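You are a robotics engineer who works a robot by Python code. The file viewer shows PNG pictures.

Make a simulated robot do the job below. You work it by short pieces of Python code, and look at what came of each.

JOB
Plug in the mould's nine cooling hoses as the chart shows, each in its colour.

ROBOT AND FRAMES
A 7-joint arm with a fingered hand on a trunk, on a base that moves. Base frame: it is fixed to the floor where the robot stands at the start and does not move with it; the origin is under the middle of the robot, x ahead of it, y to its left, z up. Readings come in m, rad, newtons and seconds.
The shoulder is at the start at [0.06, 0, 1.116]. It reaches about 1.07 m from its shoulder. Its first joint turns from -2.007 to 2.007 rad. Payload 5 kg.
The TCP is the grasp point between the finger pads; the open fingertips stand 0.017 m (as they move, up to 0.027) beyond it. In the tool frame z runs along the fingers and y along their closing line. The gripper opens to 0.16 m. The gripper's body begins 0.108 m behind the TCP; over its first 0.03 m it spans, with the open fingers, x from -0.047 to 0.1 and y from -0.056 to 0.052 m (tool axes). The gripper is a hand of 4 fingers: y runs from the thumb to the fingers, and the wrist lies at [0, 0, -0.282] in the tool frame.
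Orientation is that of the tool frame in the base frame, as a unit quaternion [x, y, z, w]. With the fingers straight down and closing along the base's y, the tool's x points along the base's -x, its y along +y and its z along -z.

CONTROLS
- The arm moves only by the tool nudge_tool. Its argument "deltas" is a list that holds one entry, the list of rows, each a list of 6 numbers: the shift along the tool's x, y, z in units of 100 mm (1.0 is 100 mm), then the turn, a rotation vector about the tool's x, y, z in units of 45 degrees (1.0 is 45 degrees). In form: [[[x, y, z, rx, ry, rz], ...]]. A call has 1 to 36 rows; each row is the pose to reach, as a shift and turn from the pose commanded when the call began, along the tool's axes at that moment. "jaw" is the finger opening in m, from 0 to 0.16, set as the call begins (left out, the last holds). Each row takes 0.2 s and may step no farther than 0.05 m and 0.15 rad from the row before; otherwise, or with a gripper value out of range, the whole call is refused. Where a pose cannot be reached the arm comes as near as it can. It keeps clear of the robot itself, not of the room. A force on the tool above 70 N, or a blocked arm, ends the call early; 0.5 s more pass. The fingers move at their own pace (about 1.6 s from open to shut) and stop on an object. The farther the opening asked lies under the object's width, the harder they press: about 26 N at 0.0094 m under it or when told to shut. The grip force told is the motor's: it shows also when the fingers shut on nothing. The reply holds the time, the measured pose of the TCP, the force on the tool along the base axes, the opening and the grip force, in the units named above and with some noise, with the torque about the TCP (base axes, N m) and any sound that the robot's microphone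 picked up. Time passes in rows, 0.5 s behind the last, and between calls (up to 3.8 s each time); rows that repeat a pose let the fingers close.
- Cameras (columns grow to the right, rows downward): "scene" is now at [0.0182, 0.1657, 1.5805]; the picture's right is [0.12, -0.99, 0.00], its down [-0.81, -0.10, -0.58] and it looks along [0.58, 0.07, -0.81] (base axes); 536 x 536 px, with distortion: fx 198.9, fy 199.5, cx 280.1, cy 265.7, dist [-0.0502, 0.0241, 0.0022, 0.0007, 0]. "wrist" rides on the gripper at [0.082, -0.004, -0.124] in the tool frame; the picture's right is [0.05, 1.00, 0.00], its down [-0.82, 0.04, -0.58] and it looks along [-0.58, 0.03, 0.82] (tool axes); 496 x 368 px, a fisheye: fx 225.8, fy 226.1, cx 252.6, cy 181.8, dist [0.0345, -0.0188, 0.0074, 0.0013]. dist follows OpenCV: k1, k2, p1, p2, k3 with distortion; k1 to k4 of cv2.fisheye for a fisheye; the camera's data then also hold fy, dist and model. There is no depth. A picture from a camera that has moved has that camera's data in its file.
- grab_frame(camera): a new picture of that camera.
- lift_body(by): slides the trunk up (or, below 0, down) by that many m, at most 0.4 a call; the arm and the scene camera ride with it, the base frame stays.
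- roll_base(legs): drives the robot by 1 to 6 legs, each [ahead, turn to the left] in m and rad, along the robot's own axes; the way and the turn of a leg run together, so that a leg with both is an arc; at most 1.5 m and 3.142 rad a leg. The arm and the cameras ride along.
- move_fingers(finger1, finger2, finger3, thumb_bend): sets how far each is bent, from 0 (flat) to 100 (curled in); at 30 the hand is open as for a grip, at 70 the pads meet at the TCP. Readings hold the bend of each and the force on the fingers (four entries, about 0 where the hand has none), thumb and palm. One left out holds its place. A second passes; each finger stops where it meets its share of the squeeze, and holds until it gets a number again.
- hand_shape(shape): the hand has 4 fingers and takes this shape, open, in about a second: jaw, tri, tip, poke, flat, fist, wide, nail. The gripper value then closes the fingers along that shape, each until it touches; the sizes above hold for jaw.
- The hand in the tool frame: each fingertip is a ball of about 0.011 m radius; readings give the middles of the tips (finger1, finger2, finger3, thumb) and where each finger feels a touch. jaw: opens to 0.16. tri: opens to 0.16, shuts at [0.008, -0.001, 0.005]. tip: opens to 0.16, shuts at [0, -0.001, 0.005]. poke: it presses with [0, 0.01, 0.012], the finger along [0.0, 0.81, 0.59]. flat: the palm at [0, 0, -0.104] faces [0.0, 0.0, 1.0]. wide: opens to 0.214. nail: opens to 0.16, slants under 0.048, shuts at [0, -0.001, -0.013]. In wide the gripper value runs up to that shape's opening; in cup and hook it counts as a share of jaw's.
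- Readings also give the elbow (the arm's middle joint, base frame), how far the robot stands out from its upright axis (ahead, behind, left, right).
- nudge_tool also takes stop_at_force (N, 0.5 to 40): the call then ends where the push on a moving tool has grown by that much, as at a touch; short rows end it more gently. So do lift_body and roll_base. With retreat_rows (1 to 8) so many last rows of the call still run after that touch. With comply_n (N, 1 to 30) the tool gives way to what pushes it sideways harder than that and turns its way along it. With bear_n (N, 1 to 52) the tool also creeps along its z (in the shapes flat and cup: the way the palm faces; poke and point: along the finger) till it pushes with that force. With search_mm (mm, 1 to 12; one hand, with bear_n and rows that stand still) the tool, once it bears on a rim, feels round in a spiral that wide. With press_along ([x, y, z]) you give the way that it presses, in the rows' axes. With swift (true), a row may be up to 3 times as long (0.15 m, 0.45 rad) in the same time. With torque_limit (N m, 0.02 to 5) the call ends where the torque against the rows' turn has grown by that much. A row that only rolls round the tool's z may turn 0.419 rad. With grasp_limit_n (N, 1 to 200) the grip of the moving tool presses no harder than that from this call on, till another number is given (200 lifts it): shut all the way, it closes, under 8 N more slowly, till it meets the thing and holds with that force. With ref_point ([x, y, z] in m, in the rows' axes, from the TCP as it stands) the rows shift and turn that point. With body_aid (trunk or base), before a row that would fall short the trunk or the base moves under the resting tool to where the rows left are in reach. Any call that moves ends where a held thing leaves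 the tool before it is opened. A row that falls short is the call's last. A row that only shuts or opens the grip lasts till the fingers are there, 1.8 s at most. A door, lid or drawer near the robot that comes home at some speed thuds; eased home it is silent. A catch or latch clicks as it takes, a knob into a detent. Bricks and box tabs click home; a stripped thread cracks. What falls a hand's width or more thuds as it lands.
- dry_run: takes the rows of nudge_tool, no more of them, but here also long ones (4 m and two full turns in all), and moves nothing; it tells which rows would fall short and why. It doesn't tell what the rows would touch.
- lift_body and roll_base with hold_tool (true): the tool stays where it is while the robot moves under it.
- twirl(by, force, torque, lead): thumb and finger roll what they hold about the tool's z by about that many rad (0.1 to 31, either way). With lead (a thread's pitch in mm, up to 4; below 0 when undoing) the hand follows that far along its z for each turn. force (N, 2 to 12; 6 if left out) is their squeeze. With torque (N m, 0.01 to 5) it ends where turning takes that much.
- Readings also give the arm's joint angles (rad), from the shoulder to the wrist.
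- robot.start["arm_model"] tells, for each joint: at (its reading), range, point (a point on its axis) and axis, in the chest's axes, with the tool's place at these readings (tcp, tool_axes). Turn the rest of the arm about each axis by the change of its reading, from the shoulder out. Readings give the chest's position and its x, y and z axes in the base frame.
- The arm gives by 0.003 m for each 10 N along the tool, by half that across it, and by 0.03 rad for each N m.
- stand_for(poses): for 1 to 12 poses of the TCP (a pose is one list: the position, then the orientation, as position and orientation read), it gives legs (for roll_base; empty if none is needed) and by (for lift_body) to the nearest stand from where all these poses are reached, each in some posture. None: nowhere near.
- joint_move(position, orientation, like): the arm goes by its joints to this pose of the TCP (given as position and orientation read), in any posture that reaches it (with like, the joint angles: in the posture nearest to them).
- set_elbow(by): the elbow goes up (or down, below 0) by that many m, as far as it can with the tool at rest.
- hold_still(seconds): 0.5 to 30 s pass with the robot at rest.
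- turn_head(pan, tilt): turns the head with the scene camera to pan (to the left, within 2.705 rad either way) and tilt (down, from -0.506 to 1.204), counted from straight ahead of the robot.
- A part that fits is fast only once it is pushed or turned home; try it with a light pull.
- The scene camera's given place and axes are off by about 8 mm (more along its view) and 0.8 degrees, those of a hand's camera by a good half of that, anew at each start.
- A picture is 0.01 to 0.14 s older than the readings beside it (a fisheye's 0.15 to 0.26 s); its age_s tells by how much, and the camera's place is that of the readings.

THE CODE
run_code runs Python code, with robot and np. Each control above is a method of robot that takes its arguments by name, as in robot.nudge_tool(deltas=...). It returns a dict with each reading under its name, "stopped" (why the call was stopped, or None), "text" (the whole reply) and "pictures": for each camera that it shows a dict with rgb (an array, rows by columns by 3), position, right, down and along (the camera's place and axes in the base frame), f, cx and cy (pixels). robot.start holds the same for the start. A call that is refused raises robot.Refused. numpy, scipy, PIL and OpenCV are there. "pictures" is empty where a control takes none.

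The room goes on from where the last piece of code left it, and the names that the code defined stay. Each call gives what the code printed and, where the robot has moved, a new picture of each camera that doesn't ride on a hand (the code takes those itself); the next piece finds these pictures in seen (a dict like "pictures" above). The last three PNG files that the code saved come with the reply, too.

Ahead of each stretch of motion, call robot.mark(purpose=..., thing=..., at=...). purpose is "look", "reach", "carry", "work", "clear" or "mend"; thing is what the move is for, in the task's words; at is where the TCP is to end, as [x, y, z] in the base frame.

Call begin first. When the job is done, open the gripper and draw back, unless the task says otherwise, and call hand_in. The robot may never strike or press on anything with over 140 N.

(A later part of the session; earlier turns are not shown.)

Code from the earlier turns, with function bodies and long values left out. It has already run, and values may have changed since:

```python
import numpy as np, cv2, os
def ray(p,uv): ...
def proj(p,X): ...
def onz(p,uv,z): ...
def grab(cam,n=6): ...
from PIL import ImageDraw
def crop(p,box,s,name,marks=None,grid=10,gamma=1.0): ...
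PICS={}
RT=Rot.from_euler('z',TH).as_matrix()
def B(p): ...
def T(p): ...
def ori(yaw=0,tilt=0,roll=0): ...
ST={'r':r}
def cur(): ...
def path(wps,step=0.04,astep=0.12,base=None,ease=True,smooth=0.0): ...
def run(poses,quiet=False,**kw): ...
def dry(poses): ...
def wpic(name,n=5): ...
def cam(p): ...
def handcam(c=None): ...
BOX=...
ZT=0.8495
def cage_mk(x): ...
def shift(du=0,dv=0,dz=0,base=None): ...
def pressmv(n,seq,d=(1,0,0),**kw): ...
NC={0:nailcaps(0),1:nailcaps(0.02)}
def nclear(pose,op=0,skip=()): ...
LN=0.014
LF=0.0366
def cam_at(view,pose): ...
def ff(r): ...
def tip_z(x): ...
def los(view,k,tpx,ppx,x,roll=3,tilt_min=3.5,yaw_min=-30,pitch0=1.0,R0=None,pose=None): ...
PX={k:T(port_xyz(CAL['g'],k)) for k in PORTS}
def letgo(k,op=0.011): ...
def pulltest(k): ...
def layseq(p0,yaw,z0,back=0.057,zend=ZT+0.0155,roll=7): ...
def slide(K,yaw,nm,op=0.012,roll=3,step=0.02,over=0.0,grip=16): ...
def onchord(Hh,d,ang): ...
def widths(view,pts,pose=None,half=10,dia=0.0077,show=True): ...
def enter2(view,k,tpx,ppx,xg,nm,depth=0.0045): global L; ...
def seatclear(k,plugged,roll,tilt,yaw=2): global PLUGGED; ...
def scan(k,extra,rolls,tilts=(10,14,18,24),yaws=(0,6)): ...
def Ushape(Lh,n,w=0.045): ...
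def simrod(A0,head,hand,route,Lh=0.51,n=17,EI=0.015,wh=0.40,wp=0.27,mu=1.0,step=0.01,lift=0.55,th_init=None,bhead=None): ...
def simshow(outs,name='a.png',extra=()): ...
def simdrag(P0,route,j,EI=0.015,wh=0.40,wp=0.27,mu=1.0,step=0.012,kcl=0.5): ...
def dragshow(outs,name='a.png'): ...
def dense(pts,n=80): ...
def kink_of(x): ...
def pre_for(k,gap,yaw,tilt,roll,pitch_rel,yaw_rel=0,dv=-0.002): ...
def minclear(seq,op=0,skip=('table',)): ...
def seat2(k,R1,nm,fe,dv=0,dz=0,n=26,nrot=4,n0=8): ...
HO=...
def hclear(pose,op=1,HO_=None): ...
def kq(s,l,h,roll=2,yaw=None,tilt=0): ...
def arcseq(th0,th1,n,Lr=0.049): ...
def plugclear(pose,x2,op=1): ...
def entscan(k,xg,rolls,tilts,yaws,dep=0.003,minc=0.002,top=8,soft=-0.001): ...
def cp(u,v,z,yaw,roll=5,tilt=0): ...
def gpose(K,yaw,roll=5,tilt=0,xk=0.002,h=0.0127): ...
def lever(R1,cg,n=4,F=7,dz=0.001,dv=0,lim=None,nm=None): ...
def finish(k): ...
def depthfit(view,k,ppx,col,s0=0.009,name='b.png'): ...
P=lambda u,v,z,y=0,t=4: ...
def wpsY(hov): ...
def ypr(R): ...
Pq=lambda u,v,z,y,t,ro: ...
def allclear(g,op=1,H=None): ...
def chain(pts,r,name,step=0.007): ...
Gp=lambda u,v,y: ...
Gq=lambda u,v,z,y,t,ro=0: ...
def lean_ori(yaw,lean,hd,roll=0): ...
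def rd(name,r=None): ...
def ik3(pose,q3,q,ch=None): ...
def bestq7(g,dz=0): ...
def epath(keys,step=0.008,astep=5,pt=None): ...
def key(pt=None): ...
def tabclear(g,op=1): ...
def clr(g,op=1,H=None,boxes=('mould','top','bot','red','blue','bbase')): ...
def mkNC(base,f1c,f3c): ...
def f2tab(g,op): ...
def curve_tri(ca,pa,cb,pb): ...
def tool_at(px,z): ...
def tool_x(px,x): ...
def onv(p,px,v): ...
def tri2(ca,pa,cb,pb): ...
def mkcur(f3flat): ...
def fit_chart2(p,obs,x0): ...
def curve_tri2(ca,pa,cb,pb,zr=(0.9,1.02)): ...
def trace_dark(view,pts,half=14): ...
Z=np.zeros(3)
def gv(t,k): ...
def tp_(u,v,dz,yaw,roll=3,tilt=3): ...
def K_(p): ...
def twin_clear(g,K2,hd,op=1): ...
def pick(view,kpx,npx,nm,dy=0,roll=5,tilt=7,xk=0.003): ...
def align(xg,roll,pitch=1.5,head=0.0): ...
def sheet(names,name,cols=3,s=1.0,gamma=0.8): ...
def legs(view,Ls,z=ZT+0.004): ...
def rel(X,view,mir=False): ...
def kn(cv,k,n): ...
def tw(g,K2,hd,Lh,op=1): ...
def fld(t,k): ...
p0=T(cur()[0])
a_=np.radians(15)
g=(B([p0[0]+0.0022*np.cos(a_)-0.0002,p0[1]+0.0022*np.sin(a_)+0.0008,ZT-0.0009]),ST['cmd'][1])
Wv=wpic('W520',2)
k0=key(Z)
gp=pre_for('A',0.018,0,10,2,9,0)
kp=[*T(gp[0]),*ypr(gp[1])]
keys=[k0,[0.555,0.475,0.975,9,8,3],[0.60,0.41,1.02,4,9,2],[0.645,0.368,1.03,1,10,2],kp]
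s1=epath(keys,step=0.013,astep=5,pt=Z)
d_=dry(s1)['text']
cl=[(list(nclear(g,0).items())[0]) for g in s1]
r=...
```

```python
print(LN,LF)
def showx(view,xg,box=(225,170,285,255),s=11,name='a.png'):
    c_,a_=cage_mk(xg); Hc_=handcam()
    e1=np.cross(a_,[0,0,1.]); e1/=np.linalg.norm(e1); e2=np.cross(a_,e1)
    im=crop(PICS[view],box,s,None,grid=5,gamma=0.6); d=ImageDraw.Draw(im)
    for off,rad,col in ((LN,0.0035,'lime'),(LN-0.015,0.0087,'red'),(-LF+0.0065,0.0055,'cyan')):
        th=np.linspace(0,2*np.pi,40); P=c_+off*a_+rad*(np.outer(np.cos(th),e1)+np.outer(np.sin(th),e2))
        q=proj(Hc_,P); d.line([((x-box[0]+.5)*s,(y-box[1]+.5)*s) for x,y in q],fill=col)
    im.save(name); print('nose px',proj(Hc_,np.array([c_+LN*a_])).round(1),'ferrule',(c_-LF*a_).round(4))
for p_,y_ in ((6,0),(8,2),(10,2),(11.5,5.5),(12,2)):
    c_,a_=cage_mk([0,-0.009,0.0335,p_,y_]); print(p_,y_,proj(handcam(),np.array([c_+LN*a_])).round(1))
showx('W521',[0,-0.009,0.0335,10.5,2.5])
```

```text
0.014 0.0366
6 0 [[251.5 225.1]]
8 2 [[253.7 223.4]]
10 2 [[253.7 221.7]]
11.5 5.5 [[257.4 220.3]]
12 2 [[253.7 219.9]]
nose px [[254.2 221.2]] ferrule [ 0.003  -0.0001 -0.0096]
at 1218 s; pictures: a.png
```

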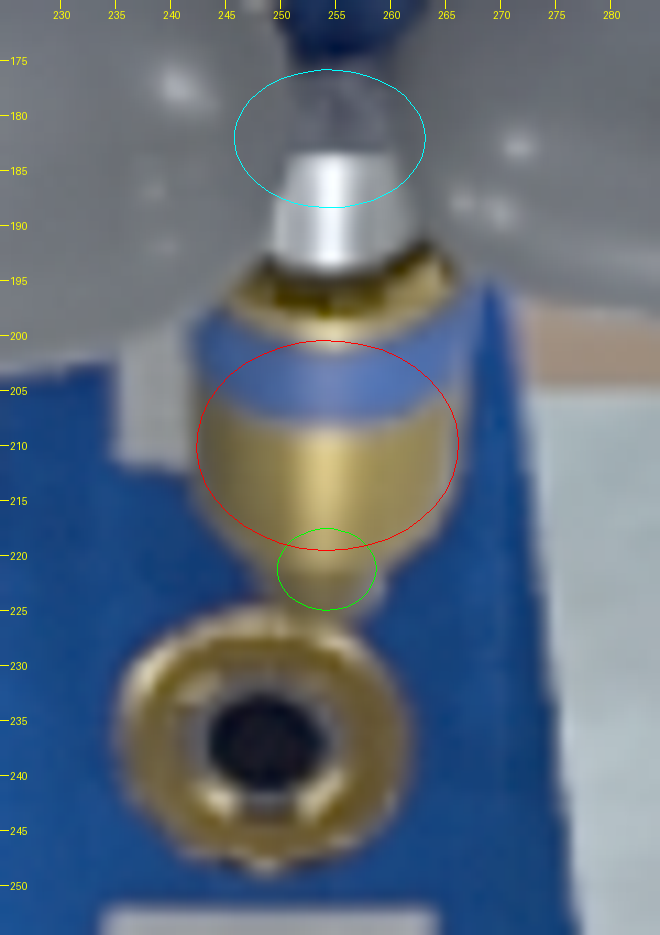

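```python
xg=[0,-0.009,0.0335,10,2]; roll=2
yt=align(xg,roll,pitch=1,head=1); print(yt)
L=los('W521','A',(253.8,222.2),(248.3,236.7),xg,R0=ori(yt[0],yt[1],roll)); print(PX['A'])
robot.mark(purpose='work',thing='blue hose plug into port A',at=[float(x) for x in B([0.70,0.359,1.027])])
r=run(path([L['at'](-0.005)],step=0.006,astep=0.03),stop_at_force=6); ff(r)
W=wpic('W522',3); crop(W,(228,192,278,247),14,'a.png',grid=2,gamma=0.55)
```

```text
[-0.9666 10.9313]
port [0.7337 0.3567 1.0353] tip now [0.7118 0.3604 1.0352] ray [ 0.84  0.04 -0.55]
[0.7337 0.3592 1.0346]
t 1219.7 uvz [0.6816 0.3546 1.0273] F(uvz) [-0.4  0.2 -0.9] Tq [-0.02  0.05  0.  ] gap 0.0041 grip 15.0 stop None
   q [-0.578, 0.948, 0.735, 1.197, -1.115, 1.265, -0.942] elbow [0.376 0.061 1.412] chest z 1.2095
   >> touch: [-, [-0.0002, 0.0045, -0.0101], -, [-0.0013, -0.0058, -0.0112]]
   >> joints allow a turn about the tool's z of: [5.236, -2.094]
   >> stops so far: 1, the hardest at 97 N
   [-0.3682  0.1563 -0.9   ] ['finger forces: [0.0, 10.2, 0.0, 0.0, 10.2, 0.1]'] ['touch: [-, [-0.0002, 0.0045, -0.0101], -, [-0.0013, -0.0058, -0.0112]]'] []
at 1220 s; pictures: scene, a.png
```

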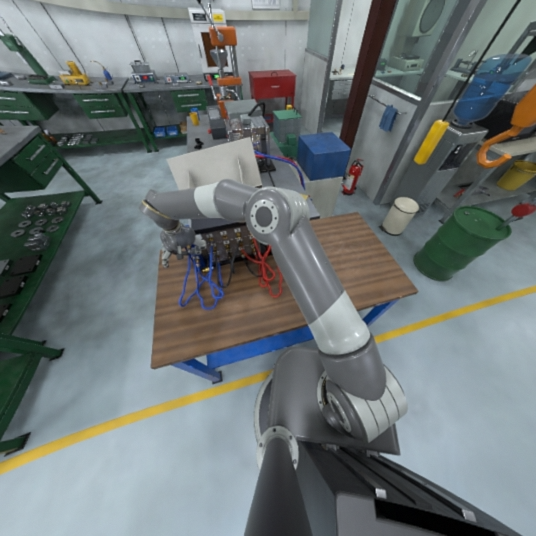

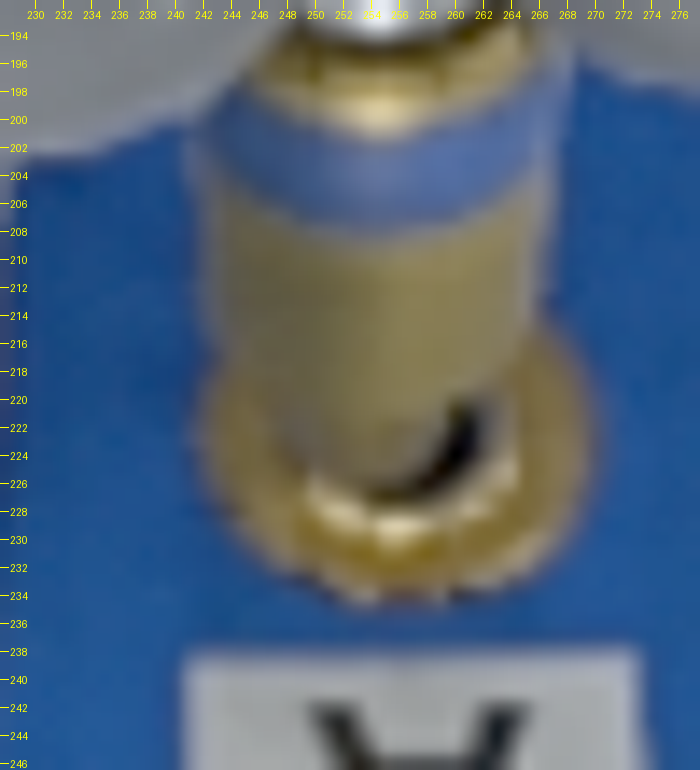

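```python
e=enter2('W522','A',(253.9,222.2),(256.0,222.7),xg,'W523',0.004)
```

```text
port [0.7337 0.3585 1.0358] tip now [0.7287 0.3565 1.0386] ray [ 0.84  0.04 -0.55]
{'top': (0.0294, 'th2'), 'hose1': (0.03, 'th2'), 'blue': (0.0306, 'f32'), 'plug1': (0.0319, 'th1')}
t 1221.5 uvz [0.6893 0.359  1.0251] F(uvz) [-6.2  0.3 -0.4] Tq [-0.03 -0.07 -0.01] gap 0.0041 grip 15.0 stop None
   q [-0.592, 0.972, 0.726, 1.155, -1.119, 1.278, -0.963] elbow [0.38  0.066 1.404] chest z 1.2095
   >> touch: [-, [0.0, 0.005, -0.0103], -, [-0.0001, -0.0061, -0.0107]]
   >> joints allow a turn about the tool's z of: [5.061, -2.094]
   >> stops so far: 1, the hardest at 97 N
   [-6.1595  0.3332 -0.4   ] ['finger forces: [0.0, 10.6, 0.1, 0.0, 10.9, 0.0]'] ['touch: [-, [0.0, 0.005, -0.0103], -, [-0.0001, -0.0061, -0.0107]]'] []
tip [ 0.0016  0.0015 -0.0009]
at 1221 s; pictures: scene, a.png
```

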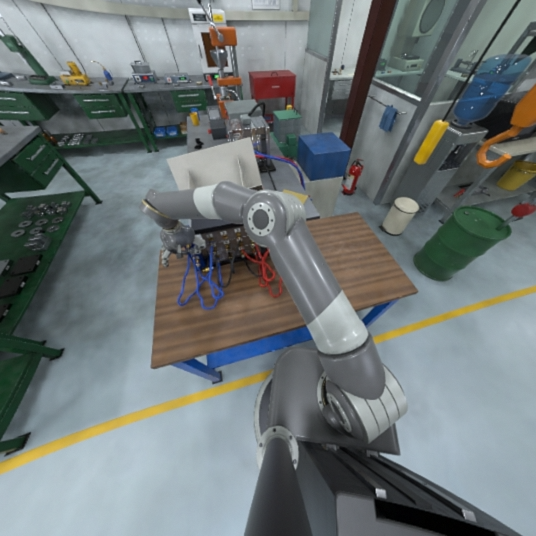

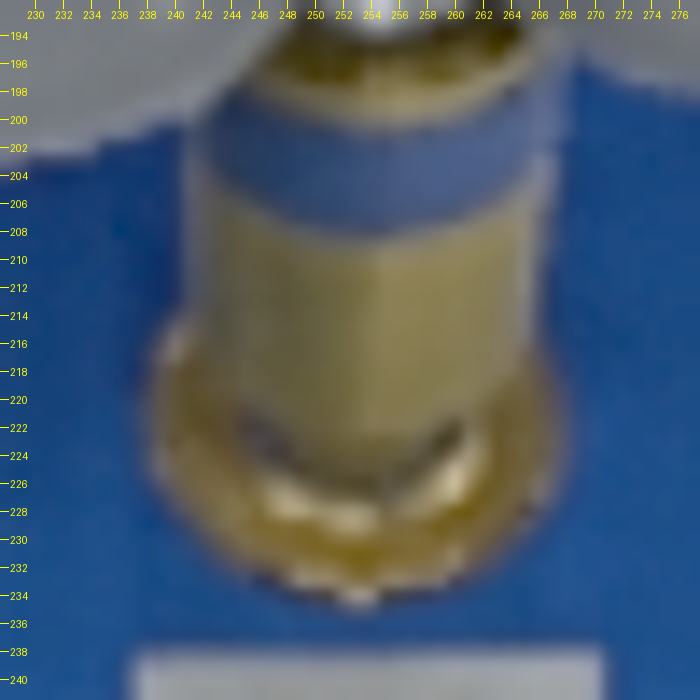

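```python
fe=np.array([-0.002,0,-0.009])
def fpos(): p,R=cur(); return T(p+R@fe)
ST['cmd']=cur(); e=L['Pp']+np.array([0,0,0.001])-fpos(); print(fpos(),e)
seq=[shift(0,e[1]*f,e[2]*f) for f in (0.4,0.8,1,1)]
r=pressmv(12,seq,grasp_limit_n=25); ff(r); print(fpos())
W=wpic('W524',3); crop(W,(223,170,283,245),11,'a.png',grid=5,gamma=0.55)
```

```text
[0.6896 0.3587 1.0343] [ 0.0442 -0.0002  0.0025]
   (ended 0.0039 m, 0.000 rad off the last row)
t 1222.5 uvz [0.6929 0.3579 1.0266] F(uvz) [-10.2  -0.1  -0.6] Tq [-0.01 -0.07 -0.04] gap 0.0039 grip 25.3 stop None
   q [-0.595, 0.977, 0.723, 1.134, -1.117, 1.29, -0.979] elbow [0.382 0.064 1.404] chest z 1.2095
   >> touch: [-, [0.0, 0.0051, -0.0097], -, [-0.0004, -0.0058, -0.0101]]
   >> joints allow a turn about the tool's z of: [5.061, -1.92]
   >> stops so far: 1, the hardest at 97 N
   [-10.1627  -0.1403  -0.6   ] ['finger forces: [0.0, 16.9, 0.0, 0.0, 19.3, 0.0]'] ['touch: [-, [0.0, 0.0051, -0.0097], -, [-0.0004, -0.0058, -0.0101]]'] []
[0.6932 0.3576 1.0358]
at 1223 s; pictures: scene, a.png
```

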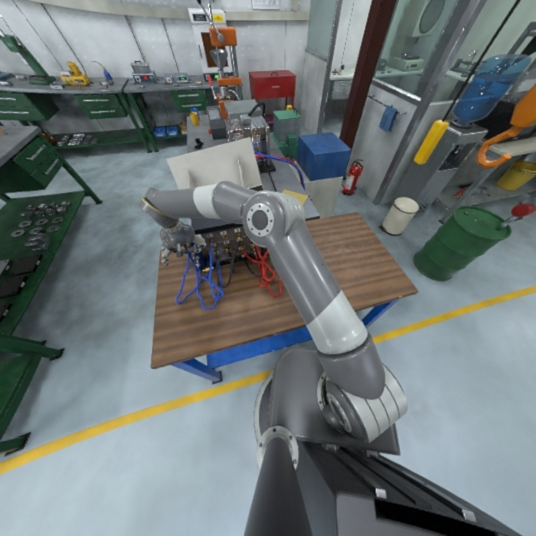

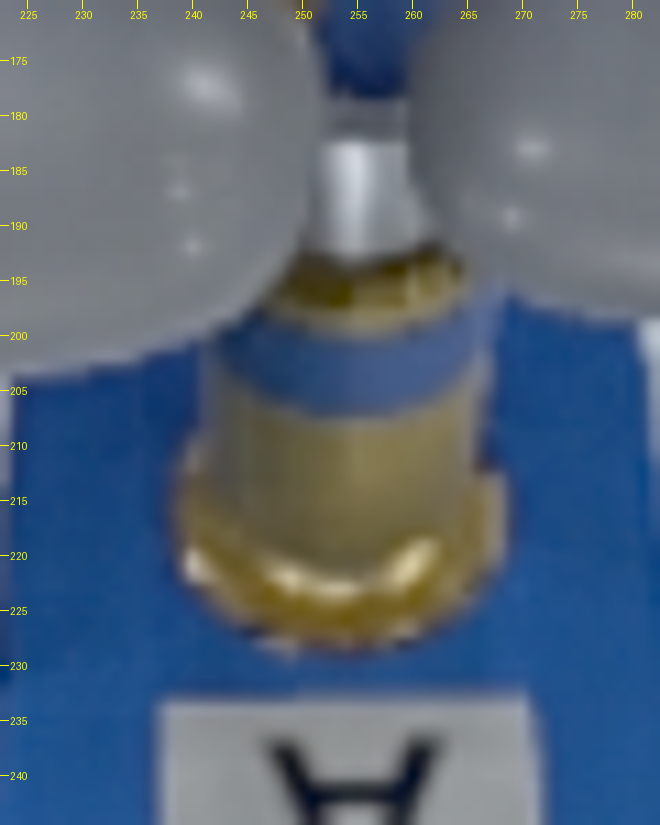

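```python
ST['cmd']=cur(); g=shift(0,0.0008,0.0005)
r=pressmv(26,[g]*6); ff(r); print(fpos())
W=wpic('W525',3); crop(W,(223,170,283,245),11,'a.png',grid=5,gamma=0.55)
```

```text
(ended 0.0061 m, 0.005 rad off the last row)
t 1223.9 uvz [0.699  0.3587 1.0271] F(uvz) [-18.6  -3.4  -1.8] Tq [ 0.02 -0.12 -0.11] gap 0.0038 grip 24.7 stop None
   q [-0.613, 1.0, 0.714, 1.084, -1.117, 1.316, -1.007] elbow [0.385 0.072 1.391] chest z 1.2098
   >> touch: [-, [0.0006, 0.0039, -0.0103], -, [-0.0026, -0.0072, -0.007]]
   >> joints allow a turn about the tool's z of: [5.061, -1.92]
   >> heard: snap
   >> stops so far: 1, the hardest at 97 N
   [-24.1061  -4.3248  -1.9   ] ['finger forces: [0.0, 16.3, 0.0, 0.0, 35.2, 0.0]'] ['touch: [-, [0.0006, 0.0039, -0.0103], -, [-0.0026, -0.0072, -0.007]]'] ['heard: snap']
[0.6993 0.3584 1.0363]
at 1224 s; pictures: scene, a.png
```

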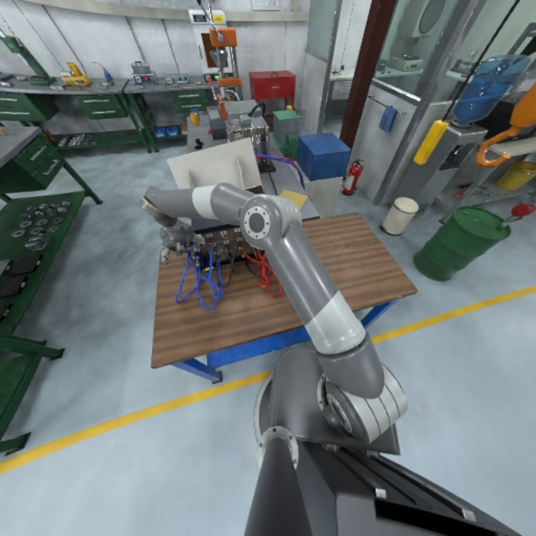

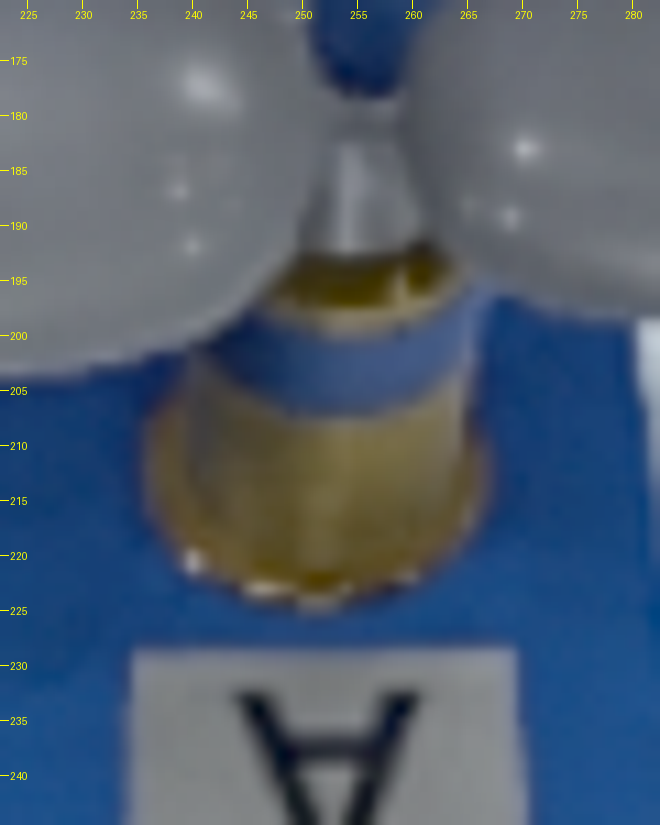

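```python
ok=finish('A')
if ok:
    ST['cmd']=cur()
    r=run([shift(-0.002,0,0),shift(-0.005,0,0.001)],jaw=0.017,grasp_limit_n=18); ff(r)
W=wpic('W526',3); crop(W,(0,0,496,368),2,'b.png',grid=20,gamma=0.8)
S=grab('scene',5); PICS['S526']=S; crop(S,(150,225,250,325),9,'c.png',grid=10,gamma=0.7)
```

```text
[-0.8277  3.9363  1.1   ] ['finger forces: [0.0, 9.2, 0.0, 0.0, 6.6, 0.0]'] ['touch: [-, [0.0001, 0.0051, -0.0082], -, [-0.0009, -0.007, -0.0087]]'] []
pull -0.8 N, hand moved [-0.0013 -0.0021  0.0011]
   (ended 0.0005 m, 0.000 rad off the last row)
t 1226.4 uvz [0.6835 0.3562 1.0268] F(uvz) [ 0.1  0.5 -0.2] Tq [-0.03 -0.03  0.  ] gap 0.0001 grip 2.1 stop stopped in row 3: the held thing left the tool; the commanded pose is now the measured one
   q [-0.59, 0.953, 0.721, 1.189, -1.11, 1.262, -0.942] elbow [0.378 0.062 1.41 ] chest z 1.2109
   >> joints allow a turn about the tool's z of: [5.236, -2.094]
   >> stops so far: 1, the hardest at 97 N
   >> stopped in row 3: the held thing left the tool; the commanded pose is now the measured one
   [ 0.1033  0.4993 -0.2   ] ['finger forces: [0.0, 0.0, 0.1, 0.1, 0.0, 0.0]'] [] []
t 1227.5 uvz [0.6793 0.3558 1.0267] F(uvz) [-0.1 -0.6 -0.4] Tq [-0.02  0.01  0.  ] gap 0.0148 grip 0.0 stop None
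   q [-0.586, 0.942, 0.723, 1.208, -1.108, 1.253, -0.93] elbow [0.377 0.062 1.416] chest z 1.2109
   >> joints allow a turn about the tool's z of: [5.236, -2.094]
   >> stops so far: 1, the hardest at 97 N
   [-0.0503 -0.6304 -0.4   ] ['finger forces: [0.0, 0.0, 0.0, 0.1, 0.0, 0.1]'] [] []
at 1227 s; pictures: scene, b.png, c.png
```

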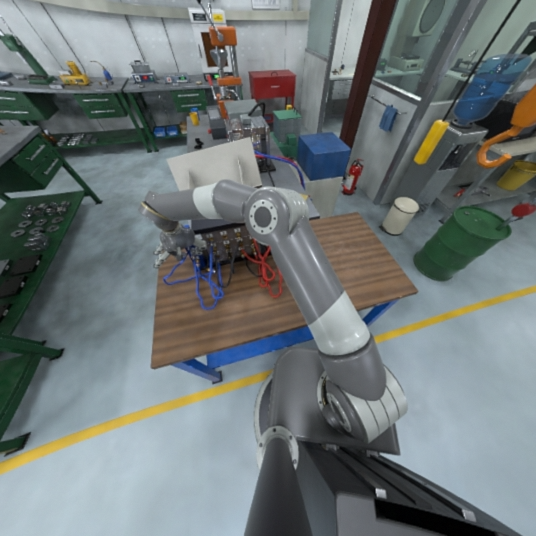

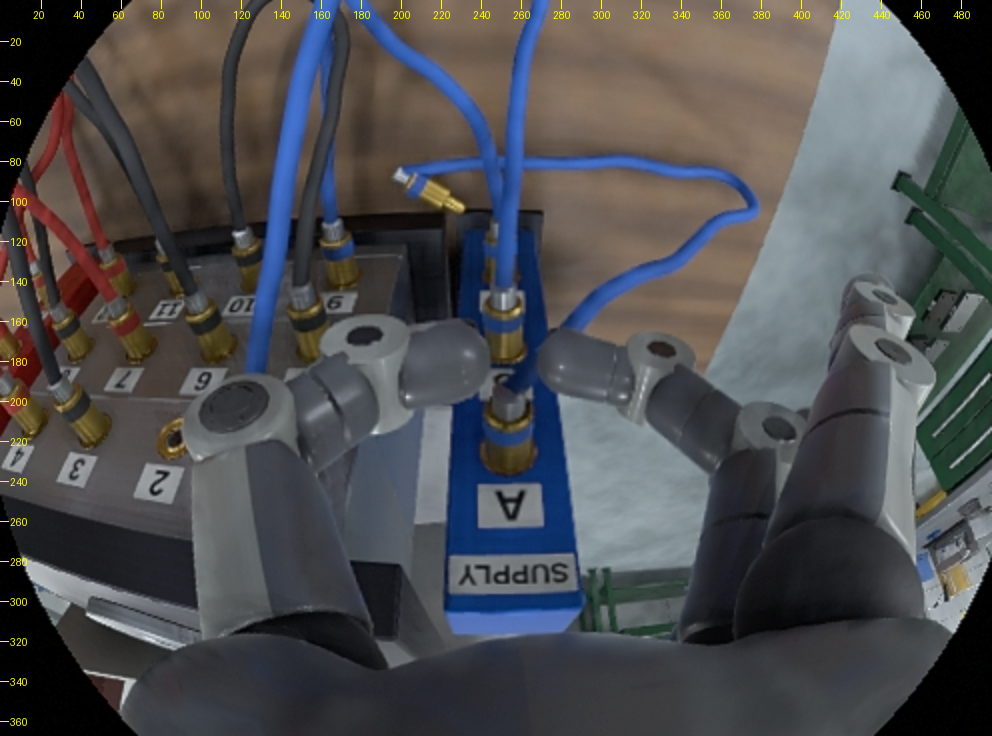

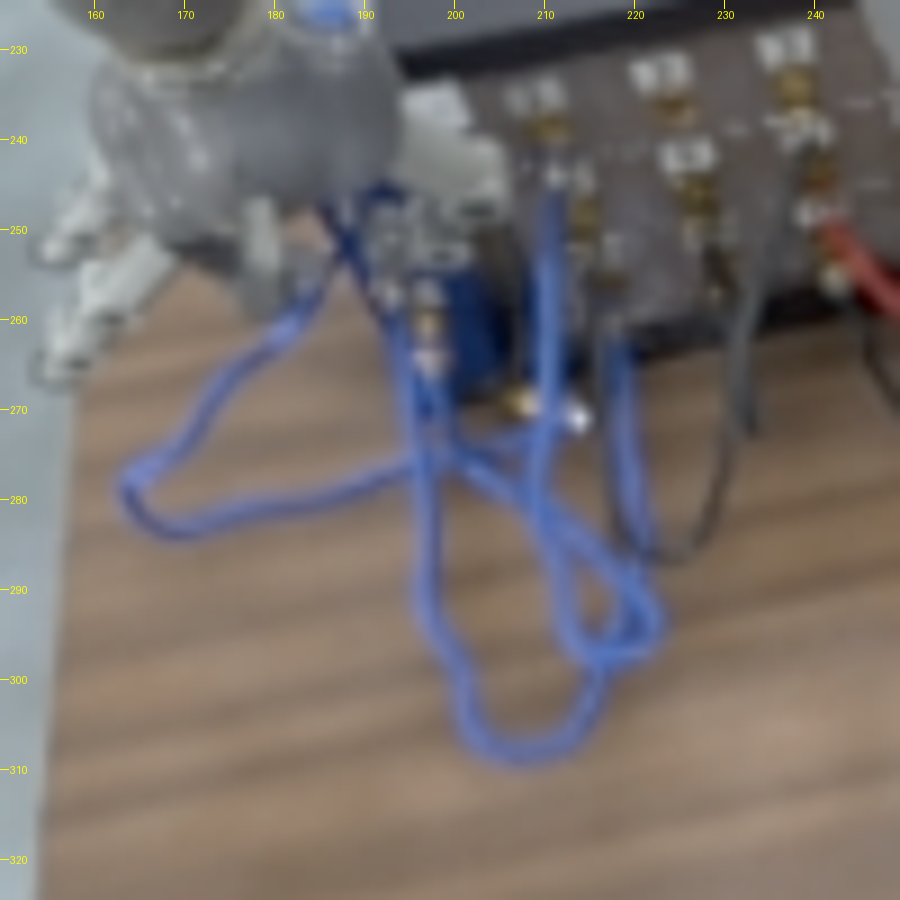

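```python
crop(PICS['W526'],(185,55,395,200),5,'a.png',grid=10,gamma=0.7)
cv=cam_at('W526',PICS['W526']['tool'])
px=[(200,85),(215,83),(245,80.5),(280,80.5),(310,79.5),(325,81),(340,85),(360,86),(370,90),(376,102),(365,107),(355,113),(340,128),(320,136),(300,146),(287,160)]
for p in px: print(p,T(onz(cv,np.array(p,float),ZT+0.005)).round(3))
print(kn(cv,(198,86),(230,104)))
```

```text
(200, 85) [0.69  0.292 0.854]
(215, 83) [0.688 0.312 0.854]
(245, 80.5) [0.685 0.35  0.854]
(280, 80.5) [0.683 0.395 0.854]
(310, 79.5) [0.679 0.434 0.854]
(325, 81) [0.679 0.455 0.854]
(340, 85) [0.682 0.478 0.854]
(360, 86) [0.68  0.508 0.854]
(370, 90) [0.683 0.526 0.854]
(376, 102) [0.701 0.543 0.854]
(365, 107) [0.712 0.527 0.854]
(355, 113) [0.724 0.513 0.854]
(340, 128) [0.752 0.496 0.854]
(320, 136) [0.769 0.467 0.854]
(300, 146) [0.79  0.438 0.854]
(287, 160) [0.82  0.421 0.854]
(array([0.6895, 0.29  ]), np.float64(55.99648289265333), np.float64(0.04895847278225289))
at 1227 s; pictures: a.png
```

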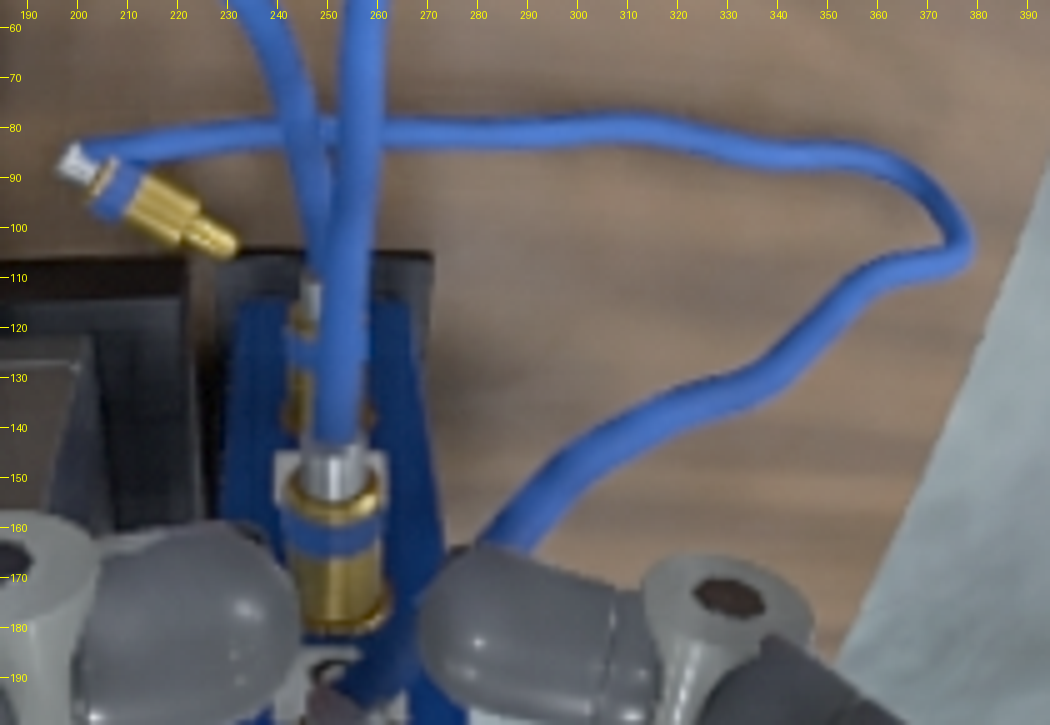

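```python
cs=cam(PICS['S526']); cv=cam_at('W526',PICS['W526']['tool'])
crop(PICS['S526'],(155,240,205,295),18,'a.png',grid=5,gamma=0.7)
pa=[(287,160),(300,146),(320,136),(340,128),(355,113),(365,107.5),(376,104)]
pb=[(186,252),(184,257),(181,261),(177,264),(173.5,268),(171,272),(168,275),(165,276.5),(163.3,278.5)]
curve_tri2(cv,pa,cs,pb,zr=(0.85,1.05))
pa=[(376,100),(370,90),(360,86),(340,85),(310,79.5),(280,80.5)]
pb=[(163.3,278.5),(165,282),(169,283.8),(175,282),(185,280),(195,276.5),(205,273.5)]
curve_tri2(cv,pa,cs,pb,zr=(0.84,0.95))
print(BOX); print(NC.keys() if isinstance(NC,dict) else len(NC)); P_,Rr,N=NC[1]
for n in sorted(set(N)): 
    i=[j for j,m in enumerate(N) if m==n]; print(n,len(i),P_[i].min(0).round(3),P_[i].max(0).round(3),np.round(Rr[i].max(),4))
```

```text
(287, 160) [0.6499 0.3703 1.05  ] 0.22 z range [1.02 1.05]
(300, 146) [0.641  0.3754 1.05  ] 0.35 z range [1.019 1.05 ]
(320, 136) [0.6457 0.3907 1.0342] 0.02 z range [1.005 1.05 ]
(340, 128) [0.6454 0.4061 1.025 ] 0.01 z range [0.965 1.05 ]
(355, 113) [0.6211 0.398  1.05  ] 0.17 z range [0.998 1.05 ]
(365, 107.5) [0.6202 0.4053 1.045 ] 0.01 z range [0.923 1.05 ]
(376, 104) [0.665  0.4837 0.9408] 0.01 z range [0.923 1.05 ]
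(376, 100) [0.6855 0.5223 0.8826] 0.04 z range [0.873 0.892]
(370, 90) [0.6764 0.5145 0.873 ] 0.04 z range [0.864 0.881]
(360, 86) [0.6775 0.5049 0.8606] 0.04 z range [0.849 0.873]
(340, 85) [0.6809 0.4762 0.8583] 0.04 z range [0.846 0.87 ]
(310, 79.5) [0.6754 0.4314 0.8643] 0.03 z range [0.852 0.876]
(280, 80.5) [0.6783 0.3929 0.8675] 0.03 z range [0.856 0.879]
{'table': ([0.32, -0.63, 0.8], [0.92, 0.57, 0.8495]), 'mould': ([np.float64(0.7350853546092486), 0.054, 0.85], [0.9, 0.294, 1.085]), 'top': ([0.7245, 0.025, 1.085], [0.9, 0.324, 1.109]), 'bot': ([0.726, 0.025, 0.85], [0.9, 0.324, 0.872]), 'red': ([np.float64(0.7350853546092486), -0.036, 0.85], [0.785, 0.014, 1.097]), 'blue': ([np.float64(0.7350853546092486), 0.334, 0.85], [0.785, 0.384, 1.097]), 'foot': ([0.885, -0.04, 0.95], [1.18, 0.41, 1.27]), 'chart': ([0.885, -0.04, 0.95], [1.18, 0.41, 1.27]), 'bbase': ([0.72, 0.328, 0.85], [0.8, 0.39, 0.862]), 'ribL': ([0.885, -0.04, 0.95], [1.18, 0.41, 1.27]), 'ribR': ([0.885, -0.04, 0.95], [1.18, 0.41, 1.27]), 'disc': ([0.768, 0.123, 1.109], [0.872, 0.227, 1.118])}
dict_keys([0, 1, 2, 3, 4, 5, 6, 7, 8])
body0 18 [-0.028 -0.035 -0.16 ] [-0.028  0.035 -0.125] 0.021
cam0 9 [ 0.08  -0.018 -0.14 ] [ 0.08   0.018 -0.125] 0.021
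f10 4 [ 0.03   0.108 -0.03 ] [ 0.03   0.125 -0.015] 0.011
f11 7 [ 0.03   0.079 -0.06 ] [ 0.03   0.108 -0.03 ] 0.012
f12 11 [ 0.03   0.042 -0.11 ] [ 0.03   0.079 -0.06 ] 0.013
f20 5 [ 0.     0.02  -0.016] [ 0.     0.046 -0.012] 0.011
f21 7 [ 0.     0.046 -0.051] [ 0.     0.066 -0.016] 0.012
f22 11 [ 0.     0.042 -0.11 ] [ 0.     0.066 -0.051] 0.013
f30 4 [-0.03   0.108 -0.03 ] [-0.03   0.125 -0.015] 0.011
f31 7 [-0.03   0.079 -0.06 ] [-0.03   0.108 -0.03 ] 0.012
f32 11 [-0.03   0.042 -0.11 ] [-0.03   0.079 -0.06 ] 0.013
th0 4 [ 0.    -0.048 -0.017] [ 0.    -0.025 -0.014] 0.012
th1 7 [ 0.    -0.068 -0.051] [ 0.    -0.048 -0.017] 0.013
th2 11 [ 0.    -0.068 -0.11 ] [ 0.    -0.042 -0.051] 0.015
wrist0 21 [ 0.     0.    -0.282] [ 0.    0.   -0.16] 0.045
at 1227 s; pictures: a.png
```

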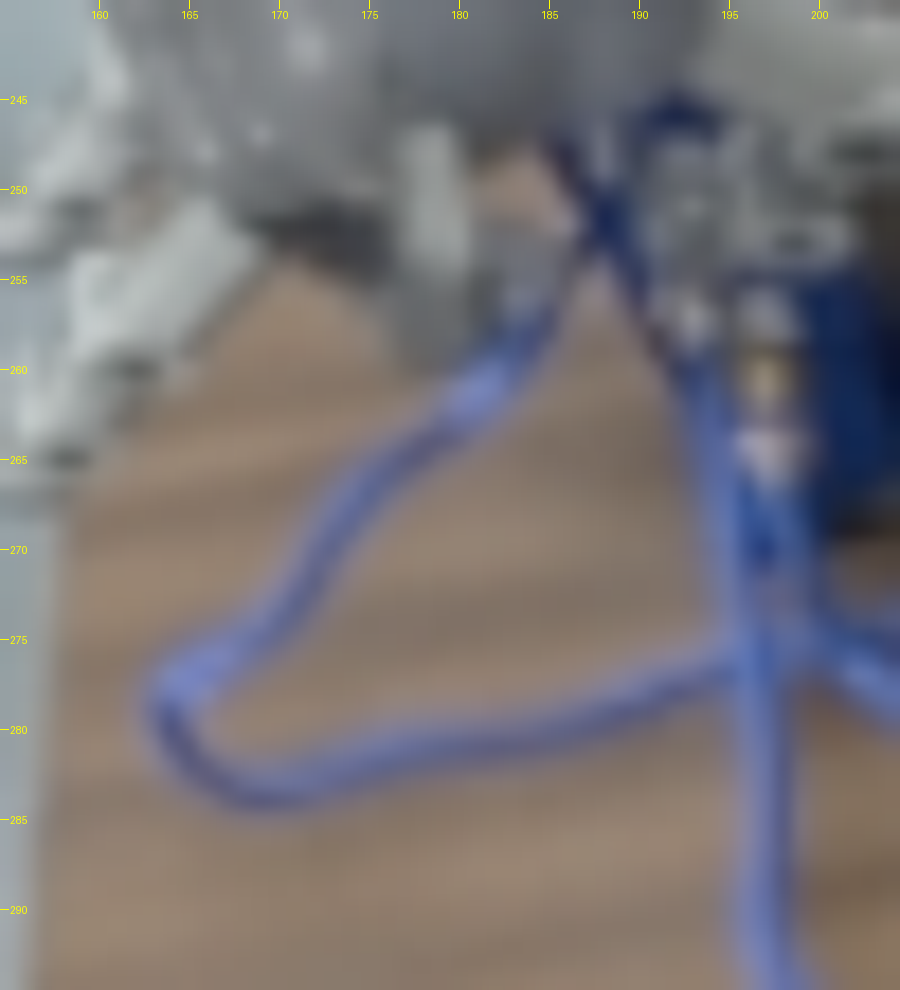

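```python
for a,b in [((375,105),(164,277)),((358,110),(169.5,274.5)),((340,128),(174,266.5)),((305,142),(181,261)),((287,160),(184.5,256))]:
    print(a,tri2(cv,a,cs,b))
def onu(c,px,u):
    o_=T(c['position']); d=RT.T@ray(c,np.array(px,float)); return o_+d*(u-o_[0])/d[0]
for p in [(287,160),(300,146),(320,136),(340,128),(355,113),(365,107.5),(376,104)]: print(p,onu(cv,p,0.685).round(3),onu(cv,p,0.675).round(3))
print([ (k,NC[k][0][[j for j,m in enumerate(NC[k][2]) if m in('f20',)]][:,1].min().round(3),NC[k][0][[j for j,m in enumerate(NC[k][2]) if m in('th0',)]][:,1].max().round(3)) for k in NC])
```

```text
(375, 105) (array([0.6842, 0.5099, 0.9068]), np.float64(0.0062))
(358, 110) (array([0.6927, 0.4871, 0.9068]), np.float64(0.0033))
(340, 128) (array([0.6909, 0.4458, 0.9558]), np.float64(0.006))
(305, 142) (array([0.6646, 0.393 , 1.0142]), np.float64(0.0064))
(287, 160) (array([0.653 , 0.3699, 1.0492]), np.float64(0.004))
(287, 160) [0.685 0.381 1.01 ] [0.675 0.378 1.021]
(300, 146) [0.685 0.394 0.992] [0.675 0.39  1.005]
(320, 136) [0.685 0.415 0.977] [0.675 0.409 0.991]
(340, 128) [0.685 0.44  0.962] [0.675 0.431 0.978]
(355, 113) [0.685 0.47  0.928] [0.675 0.459 0.947]
(365, 107.5) [0.685 0.491 0.911] [0.675 0.478 0.932]
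(376, 104) [0.685 0.515 0.897] [0.675 0.499 0.919]
Traceback (most recent call last):
  File "code686", line 6, in <module>
    print([ (k,NC[k][0][[j for j,m in enumerate(NC[k][2]) if m in('f20',)]][:,1].min().round(3),NC[k][0][[j for j,m in enumerate(NC[k][2]) if m in('th0',)]][:,1].max().round(3)) for k in NC])
               ~~~~~~~~~~~~~~~~~~~~~~~~~~~~~~~~~~~~~~~~~~~~~~~~~~~~~~~~~~~~~~~~~~~~~^^
ValueError: zero-size array to reduction operation minimum which has no identity
at 1227 s; pictures: none, as the robot has not moved
```

```python
for k in NC:
    P_,Rr,N=NC[k]; N=np.array(N)
    try: print(k,P_[N=='f20'][:,1].min().round(3),P_[N=='th0'][:,1].max().round(3))
    except Exception as e_: print(k,sorted(set(N))[:6])
HO['A']=[[0.697,0.359,1.035],[0.687,0.381,1.008],[0.686,0.394,0.992],[0.686,0.415,0.977],[0.688,0.44,0.96],[0.688,0.47,0.925],[0.688,0.491,0.909],[0.686,0.513,0.899],[0.683,0.523,0.883],[0.678,0.505,0.86],[0.679,0.39,0.86]]
HO['B']=[[0.697,0.359,0.9745],[0.64,0.365,0.95],[0.59,0.372,0.915],[0.55,0.365,0.885],[0.51,0.36,0.87],[0.495,0.33,0.86]]
ST['cmd']=cur(); k0=key(Z)
kc=[0.687,0.477,0.886,60,8,3]; kh=[0.682,0.477,0.945,60,8,3]
keys=[k0,[0.672,0.358,1.05,2,10,2],[0.655,0.41,1.05,25,9,2],[0.665,0.465,1.0,52,8,3],kh]
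s1=epath(keys,step=0.016,astep=6,pt=Z); s2=epath([kh,kc],step=0.012,astep=6,pt=Z)
print(dry(s1+s2)['text'][:200])
for g in (s1+s2)[1::2]: print(T(g[0]).round(3),clr(g,3,{k:HO[k] for k in ('A','B','1')}))
```

```text
0 0.01 -0.015
1 0.02 -0.025
2 [np.str_('body0'), np.str_('cam0'), np.str_('f10'), np.str_('f11'), np.str_('f12'), np.str_('f2')]
3 [np.str_('body0'), np.str_('cam0'), np.str_('f10'), np.str_('f11'), np.str_('f12'), np.str_('f2')]
4 [np.str_('body0'), np.str_('cam0'), np.str_('f10'), np.str_('f11'), np.str_('f12'), np.str_('f2')]
5 0.02 -0.025
6 0.02 -0.025
7 0.024 -0.01
8 0.024 -0.01
every row is in reach
fingertips at the last pose, as now bent (base frame): [[0.32, 0.691, 0.902], [0.427, 0.708, 0.898], [0.328, 0.75, 0.909], [0.467, 0.703, 0.899]]
[0.674 0.358 1.044] ([('plugA', (0.0132, 'f2')), ('top', (0.0431, 'th'))], {'A': (0.0074, 'f2n'), 'B': (0.0523, 'f2n'), '1': (0.045, 'th')}, 0.1969)
[0.665 0.379 1.05 ] ([('plugA', (0.0157, 'th')), ('top', (0.0425, 'th'))], {'A': (0.0116, 'thn'), 'B': (0.0559, 'thn'), '1': (0.0653, 'th')}, 0.2036)
[0.657 0.405 1.049] ([('plugA', (0.0269, 'th')), ('top', (0.0432, 'th'))], {'A': (0.0218, 'thn'), 'B': (0.0638, 'thn'), '1': (0.0868, 'th')}, 0.2034)
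[0.658 0.428 1.034] ([('plugA', (0.0263, 'th')), ('blue', (0.0367, 'th'))], {'A': (0.0249, 'th'), 'B': (0.0631, 'thn'), '1': (0.101, 'th')}, 0.1888)
[0.662 0.45  1.014] ([('blue', (0.0267, 'th')), ('plugA', (0.03, 'th'))], {'A': (0.0218, 'thn'), 'B': (0.0677, 'th'), '1': (0.1218, 'cam0')}, 0.1696)
[0.668 0.467 0.991] ([('blue', (0.0338, 'th')), ('plugA', (0.0441, 'th'))], {'A': (0.0117, 'thn'), 'B': (0.0721, 'th'), '1': (0.1086, 'cam0')}, 0.1474)
[0.677 0.473 0.962] ([('blue', (0.0388, 'th')), ('plugA', (0.0458, 'cam0'))], {'A': (-0.0006, 'thn'), 'B': (0.0705, 'th'), '1': (0.0939, 'cam0')}, 0.119)
[0.682 0.477 0.945] ([('plugA', (0.0307, 'cam0')), ('blue', (0.0437, 'th'))], {'A': (-0.0038, 'th'), 'B': (0.0705, 'cam0'), '1': (0.0888, 'cam0')}, 0.1017)
[0.683 0.477 0.932] ([('plugA', (0.026, 'cam0')), ('blue', (0.0431, 'wrist0'))], {'A': (-0.0063, 'th'), 'B': (0.0579, 'cam0'), '1': (0.0846, 'cam0')}, 0.0883)
[0.685 0.477 0.91 ] ([('plugA', (0.0231, 'cam0')), ('blue', (0.0399, 'wrist0'))], {'A': (0.0009, 'f2'), 'B': (0.0382, 'cam0'), '1': (0.0806, 'cam0')}, 0.0667)
[0.687 0.477 0.889] ([('plugA', (0.025, 'cam0')), ('plugB', (0.0288, 'cam0'))], {'A': (0.0038, 'cam0'), 'B': (0.0198, 'cam0'), '1': (0.0782, 'cam0')}, 0.046)
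at 1227 s; pictures: scene
```

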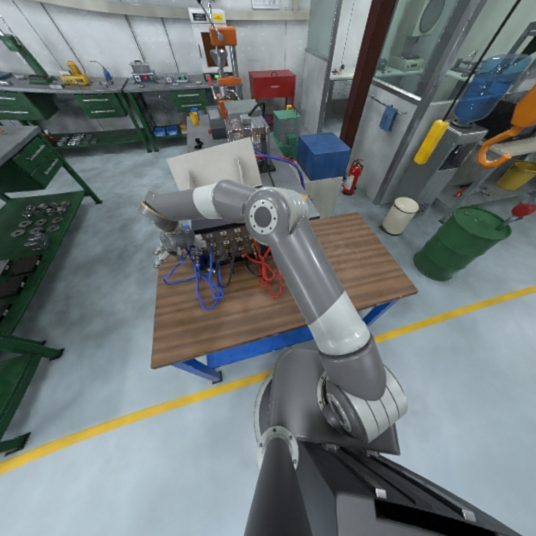

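```python
kh=[0.684,0.479,0.958,60,8,3]
keys=[k0,[0.671,0.358,1.052,2,10,2],[0.655,0.41,1.055,25,9,2],[0.675,0.47,1.01,54,8,3],kh]
s1=epath(keys,step=0.016,astep=6,pt=Z)
print(len(s1),min(clr(g,1)[0][0][1][0] for g in s1[1:]),min(clr(g,1,{'A':HO['A']})[1]['A'][0] for g in s1[1:]))
robot.mark(purpose='mend',thing='blue hose at port A, to draw its free plug out from under hoses B and C',at=[float(x) for x in B(kc[:3])])
r=run(s1[:3],quiet=True); r=run(s1[3:],jaw=0.042); ff(r)
W=wpic('W527',3); crop(W,(0,0,496,368),2,'b.png',grid=20,gamma=0.8,marks=proj(cam_at('W527',W['tool']),np.array([B(p) for p in HO['A']])))
```

```text
16 0.0103 0.0154
t 1231.7 uvz [0.6843 0.4794 0.9574] F(uvz) [-0.5  0.6 -0.7] Tq [0.02 0.   0.  ] gap 0.0392 grip 0.0 stop None
   q [-0.859, 1.349, 0.777, 0.513, -1.131, 1.543, -2.274] elbow [0.388 0.171 1.263] chest z 1.2109
   >> joints allow a turn about the tool's z of: [5.411, -0.698]
   >> stops so far: 1, the hardest at 97 N
   [-0.4881  0.6417 -0.7   ] ['finger forces: [0.0, 0.0, 0.1, 0.1, 0.0, 0.0]'] [] []
at 1232 s; pictures: scene, b.png
```

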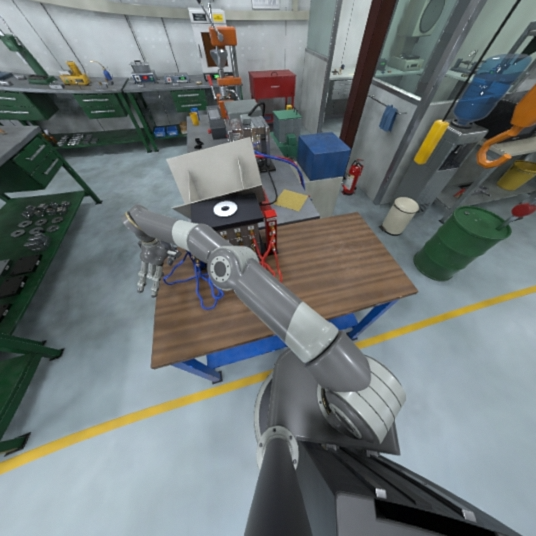

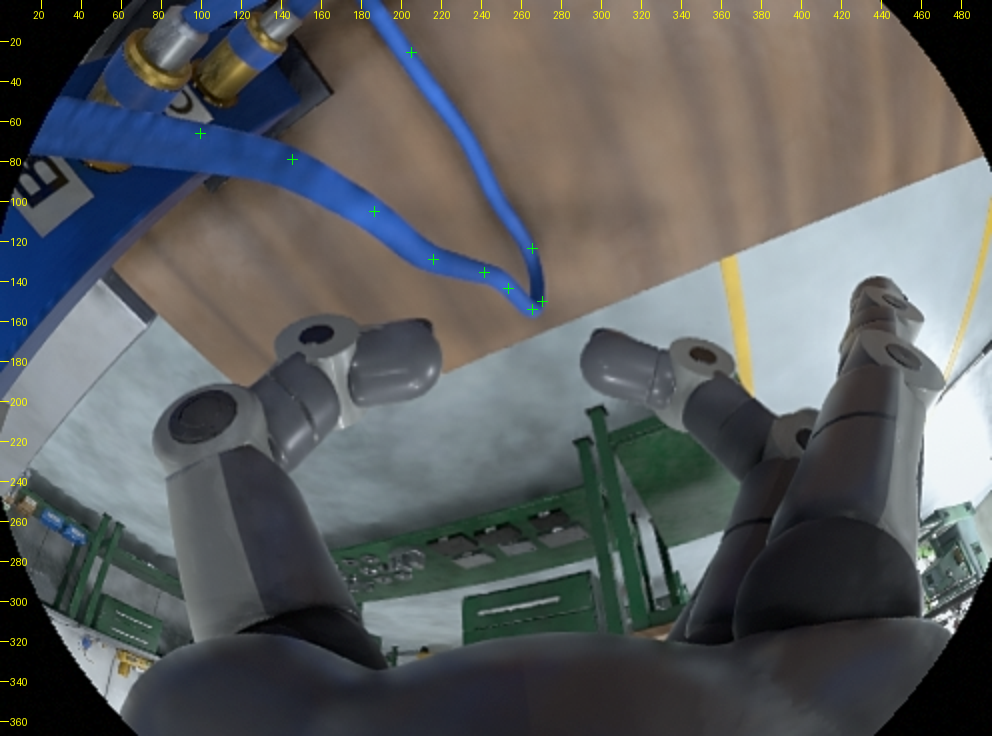

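```python
kc=[0.6875,0.477,0.886,60,8,3]
s2=epath([key(Z),[0.6875,0.477,0.935,60,8,3],kc],step=0.012,astep=6,pt=Z); print(dry(s2)['text'][:60])
r=run(s2); ff(r)
W=wpic('W528',3); crop(W,(0,0,496,368),2,'b.png',grid=20,gamma=0.8,marks=proj(cam_at('W528',W['tool']),np.array([B(p) for p in HO['A']])))
```

```text
every row is in reach
fingertips at the last pose, as now be
t 1233.6 uvz [0.6872 0.4765 0.8867] F(uvz) [ 0.6 -0.1 -0.1] Tq [-0.03 -0.01  0.01] gap 0.0392 grip 0.1 stop None
   q [-0.867, 1.454, 0.764, 0.48, -1.11, 1.443, -2.255] elbow [0.389 0.175 1.227] chest z 1.2109
   >> joints allow a turn about the tool's z of: [5.236, -0.698]
   >> stops so far: 1, the hardest at 97 N
   [ 0.6304 -0.0503 -0.1   ] ['finger forces: [0.1, 0.0, 0.0, 0.0, 0.1, 0.1]'] [] []
at 1234 s; pictures: scene, b.png
```

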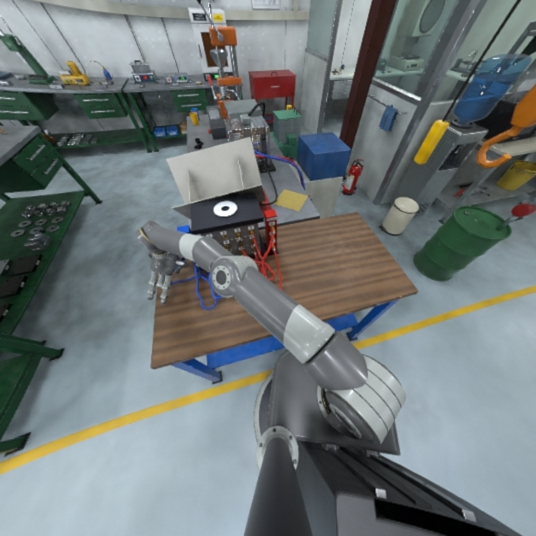

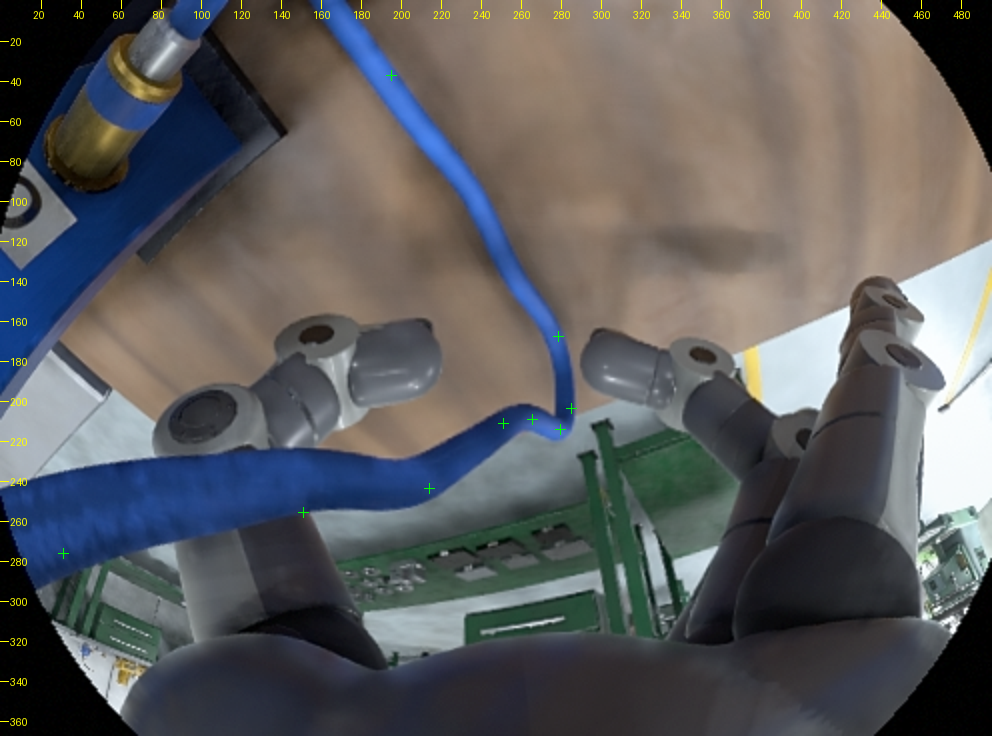

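```python
g=ST['cmd']; r=run([g,g],jaw=0,grasp_limit_n=18); ff(r)
keys=[key(Z),[0.67,0.50,0.905,66,8,3],[0.635,0.545,0.935,80,8,3],[0.595,0.555,0.99,92,8,3],[0.565,0.545,1.04,100,8,3]]
s1=epath(keys,step=0.008,astep=4,pt=Z); d_=dry(s1)['text']; print(len(s1),d_[:200])
if d_.startswith('every'):
    robot.mark(purpose='mend',thing='blue hose at port A, to draw its free plug out from under hoses B and C',at=[float(x) for x in s1[-1][0]])
    r=run(s1,stop_at_force=7); ff(r)
    W=wpic('W529',2); crop(W,(0,0,496,368),2,'b.png',grid=20,gamma=0.8)
    S=grab('scene',3); crop(S,(120,225,240,345),7,'c.png',grid=10,gamma=0.7)
```

```text
t 1236.1 uvz [0.687  0.4765 0.8867] F(uvz) [-0.  -0.1 -0. ] Tq [0.03 0.01 0.03] gap 0.0 grip 18.1 stop None
   q [-0.867, 1.452, 0.764, 0.482, -1.11, 1.443, -2.255] elbow [0.389 0.175 1.227] chest z 1.2109
   >> joints allow a turn about the tool's z of: [5.236, -0.698]
   >> stops so far: 1, the hardest at 97 N
   [0.  0.  0.1] ['finger forces: [0.0, 0.1, 0.0, 0.1, 0.0, 0.0]'] [] []
30 would fall short: row 12, 13, 14 (row 12: the arm is stretched; short by 0.007 m and 0.035 rad; another posture of the arm reaches the last pose; with body_aid the robot looks for a place from which t
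at 1236 s; pictures: scene
```

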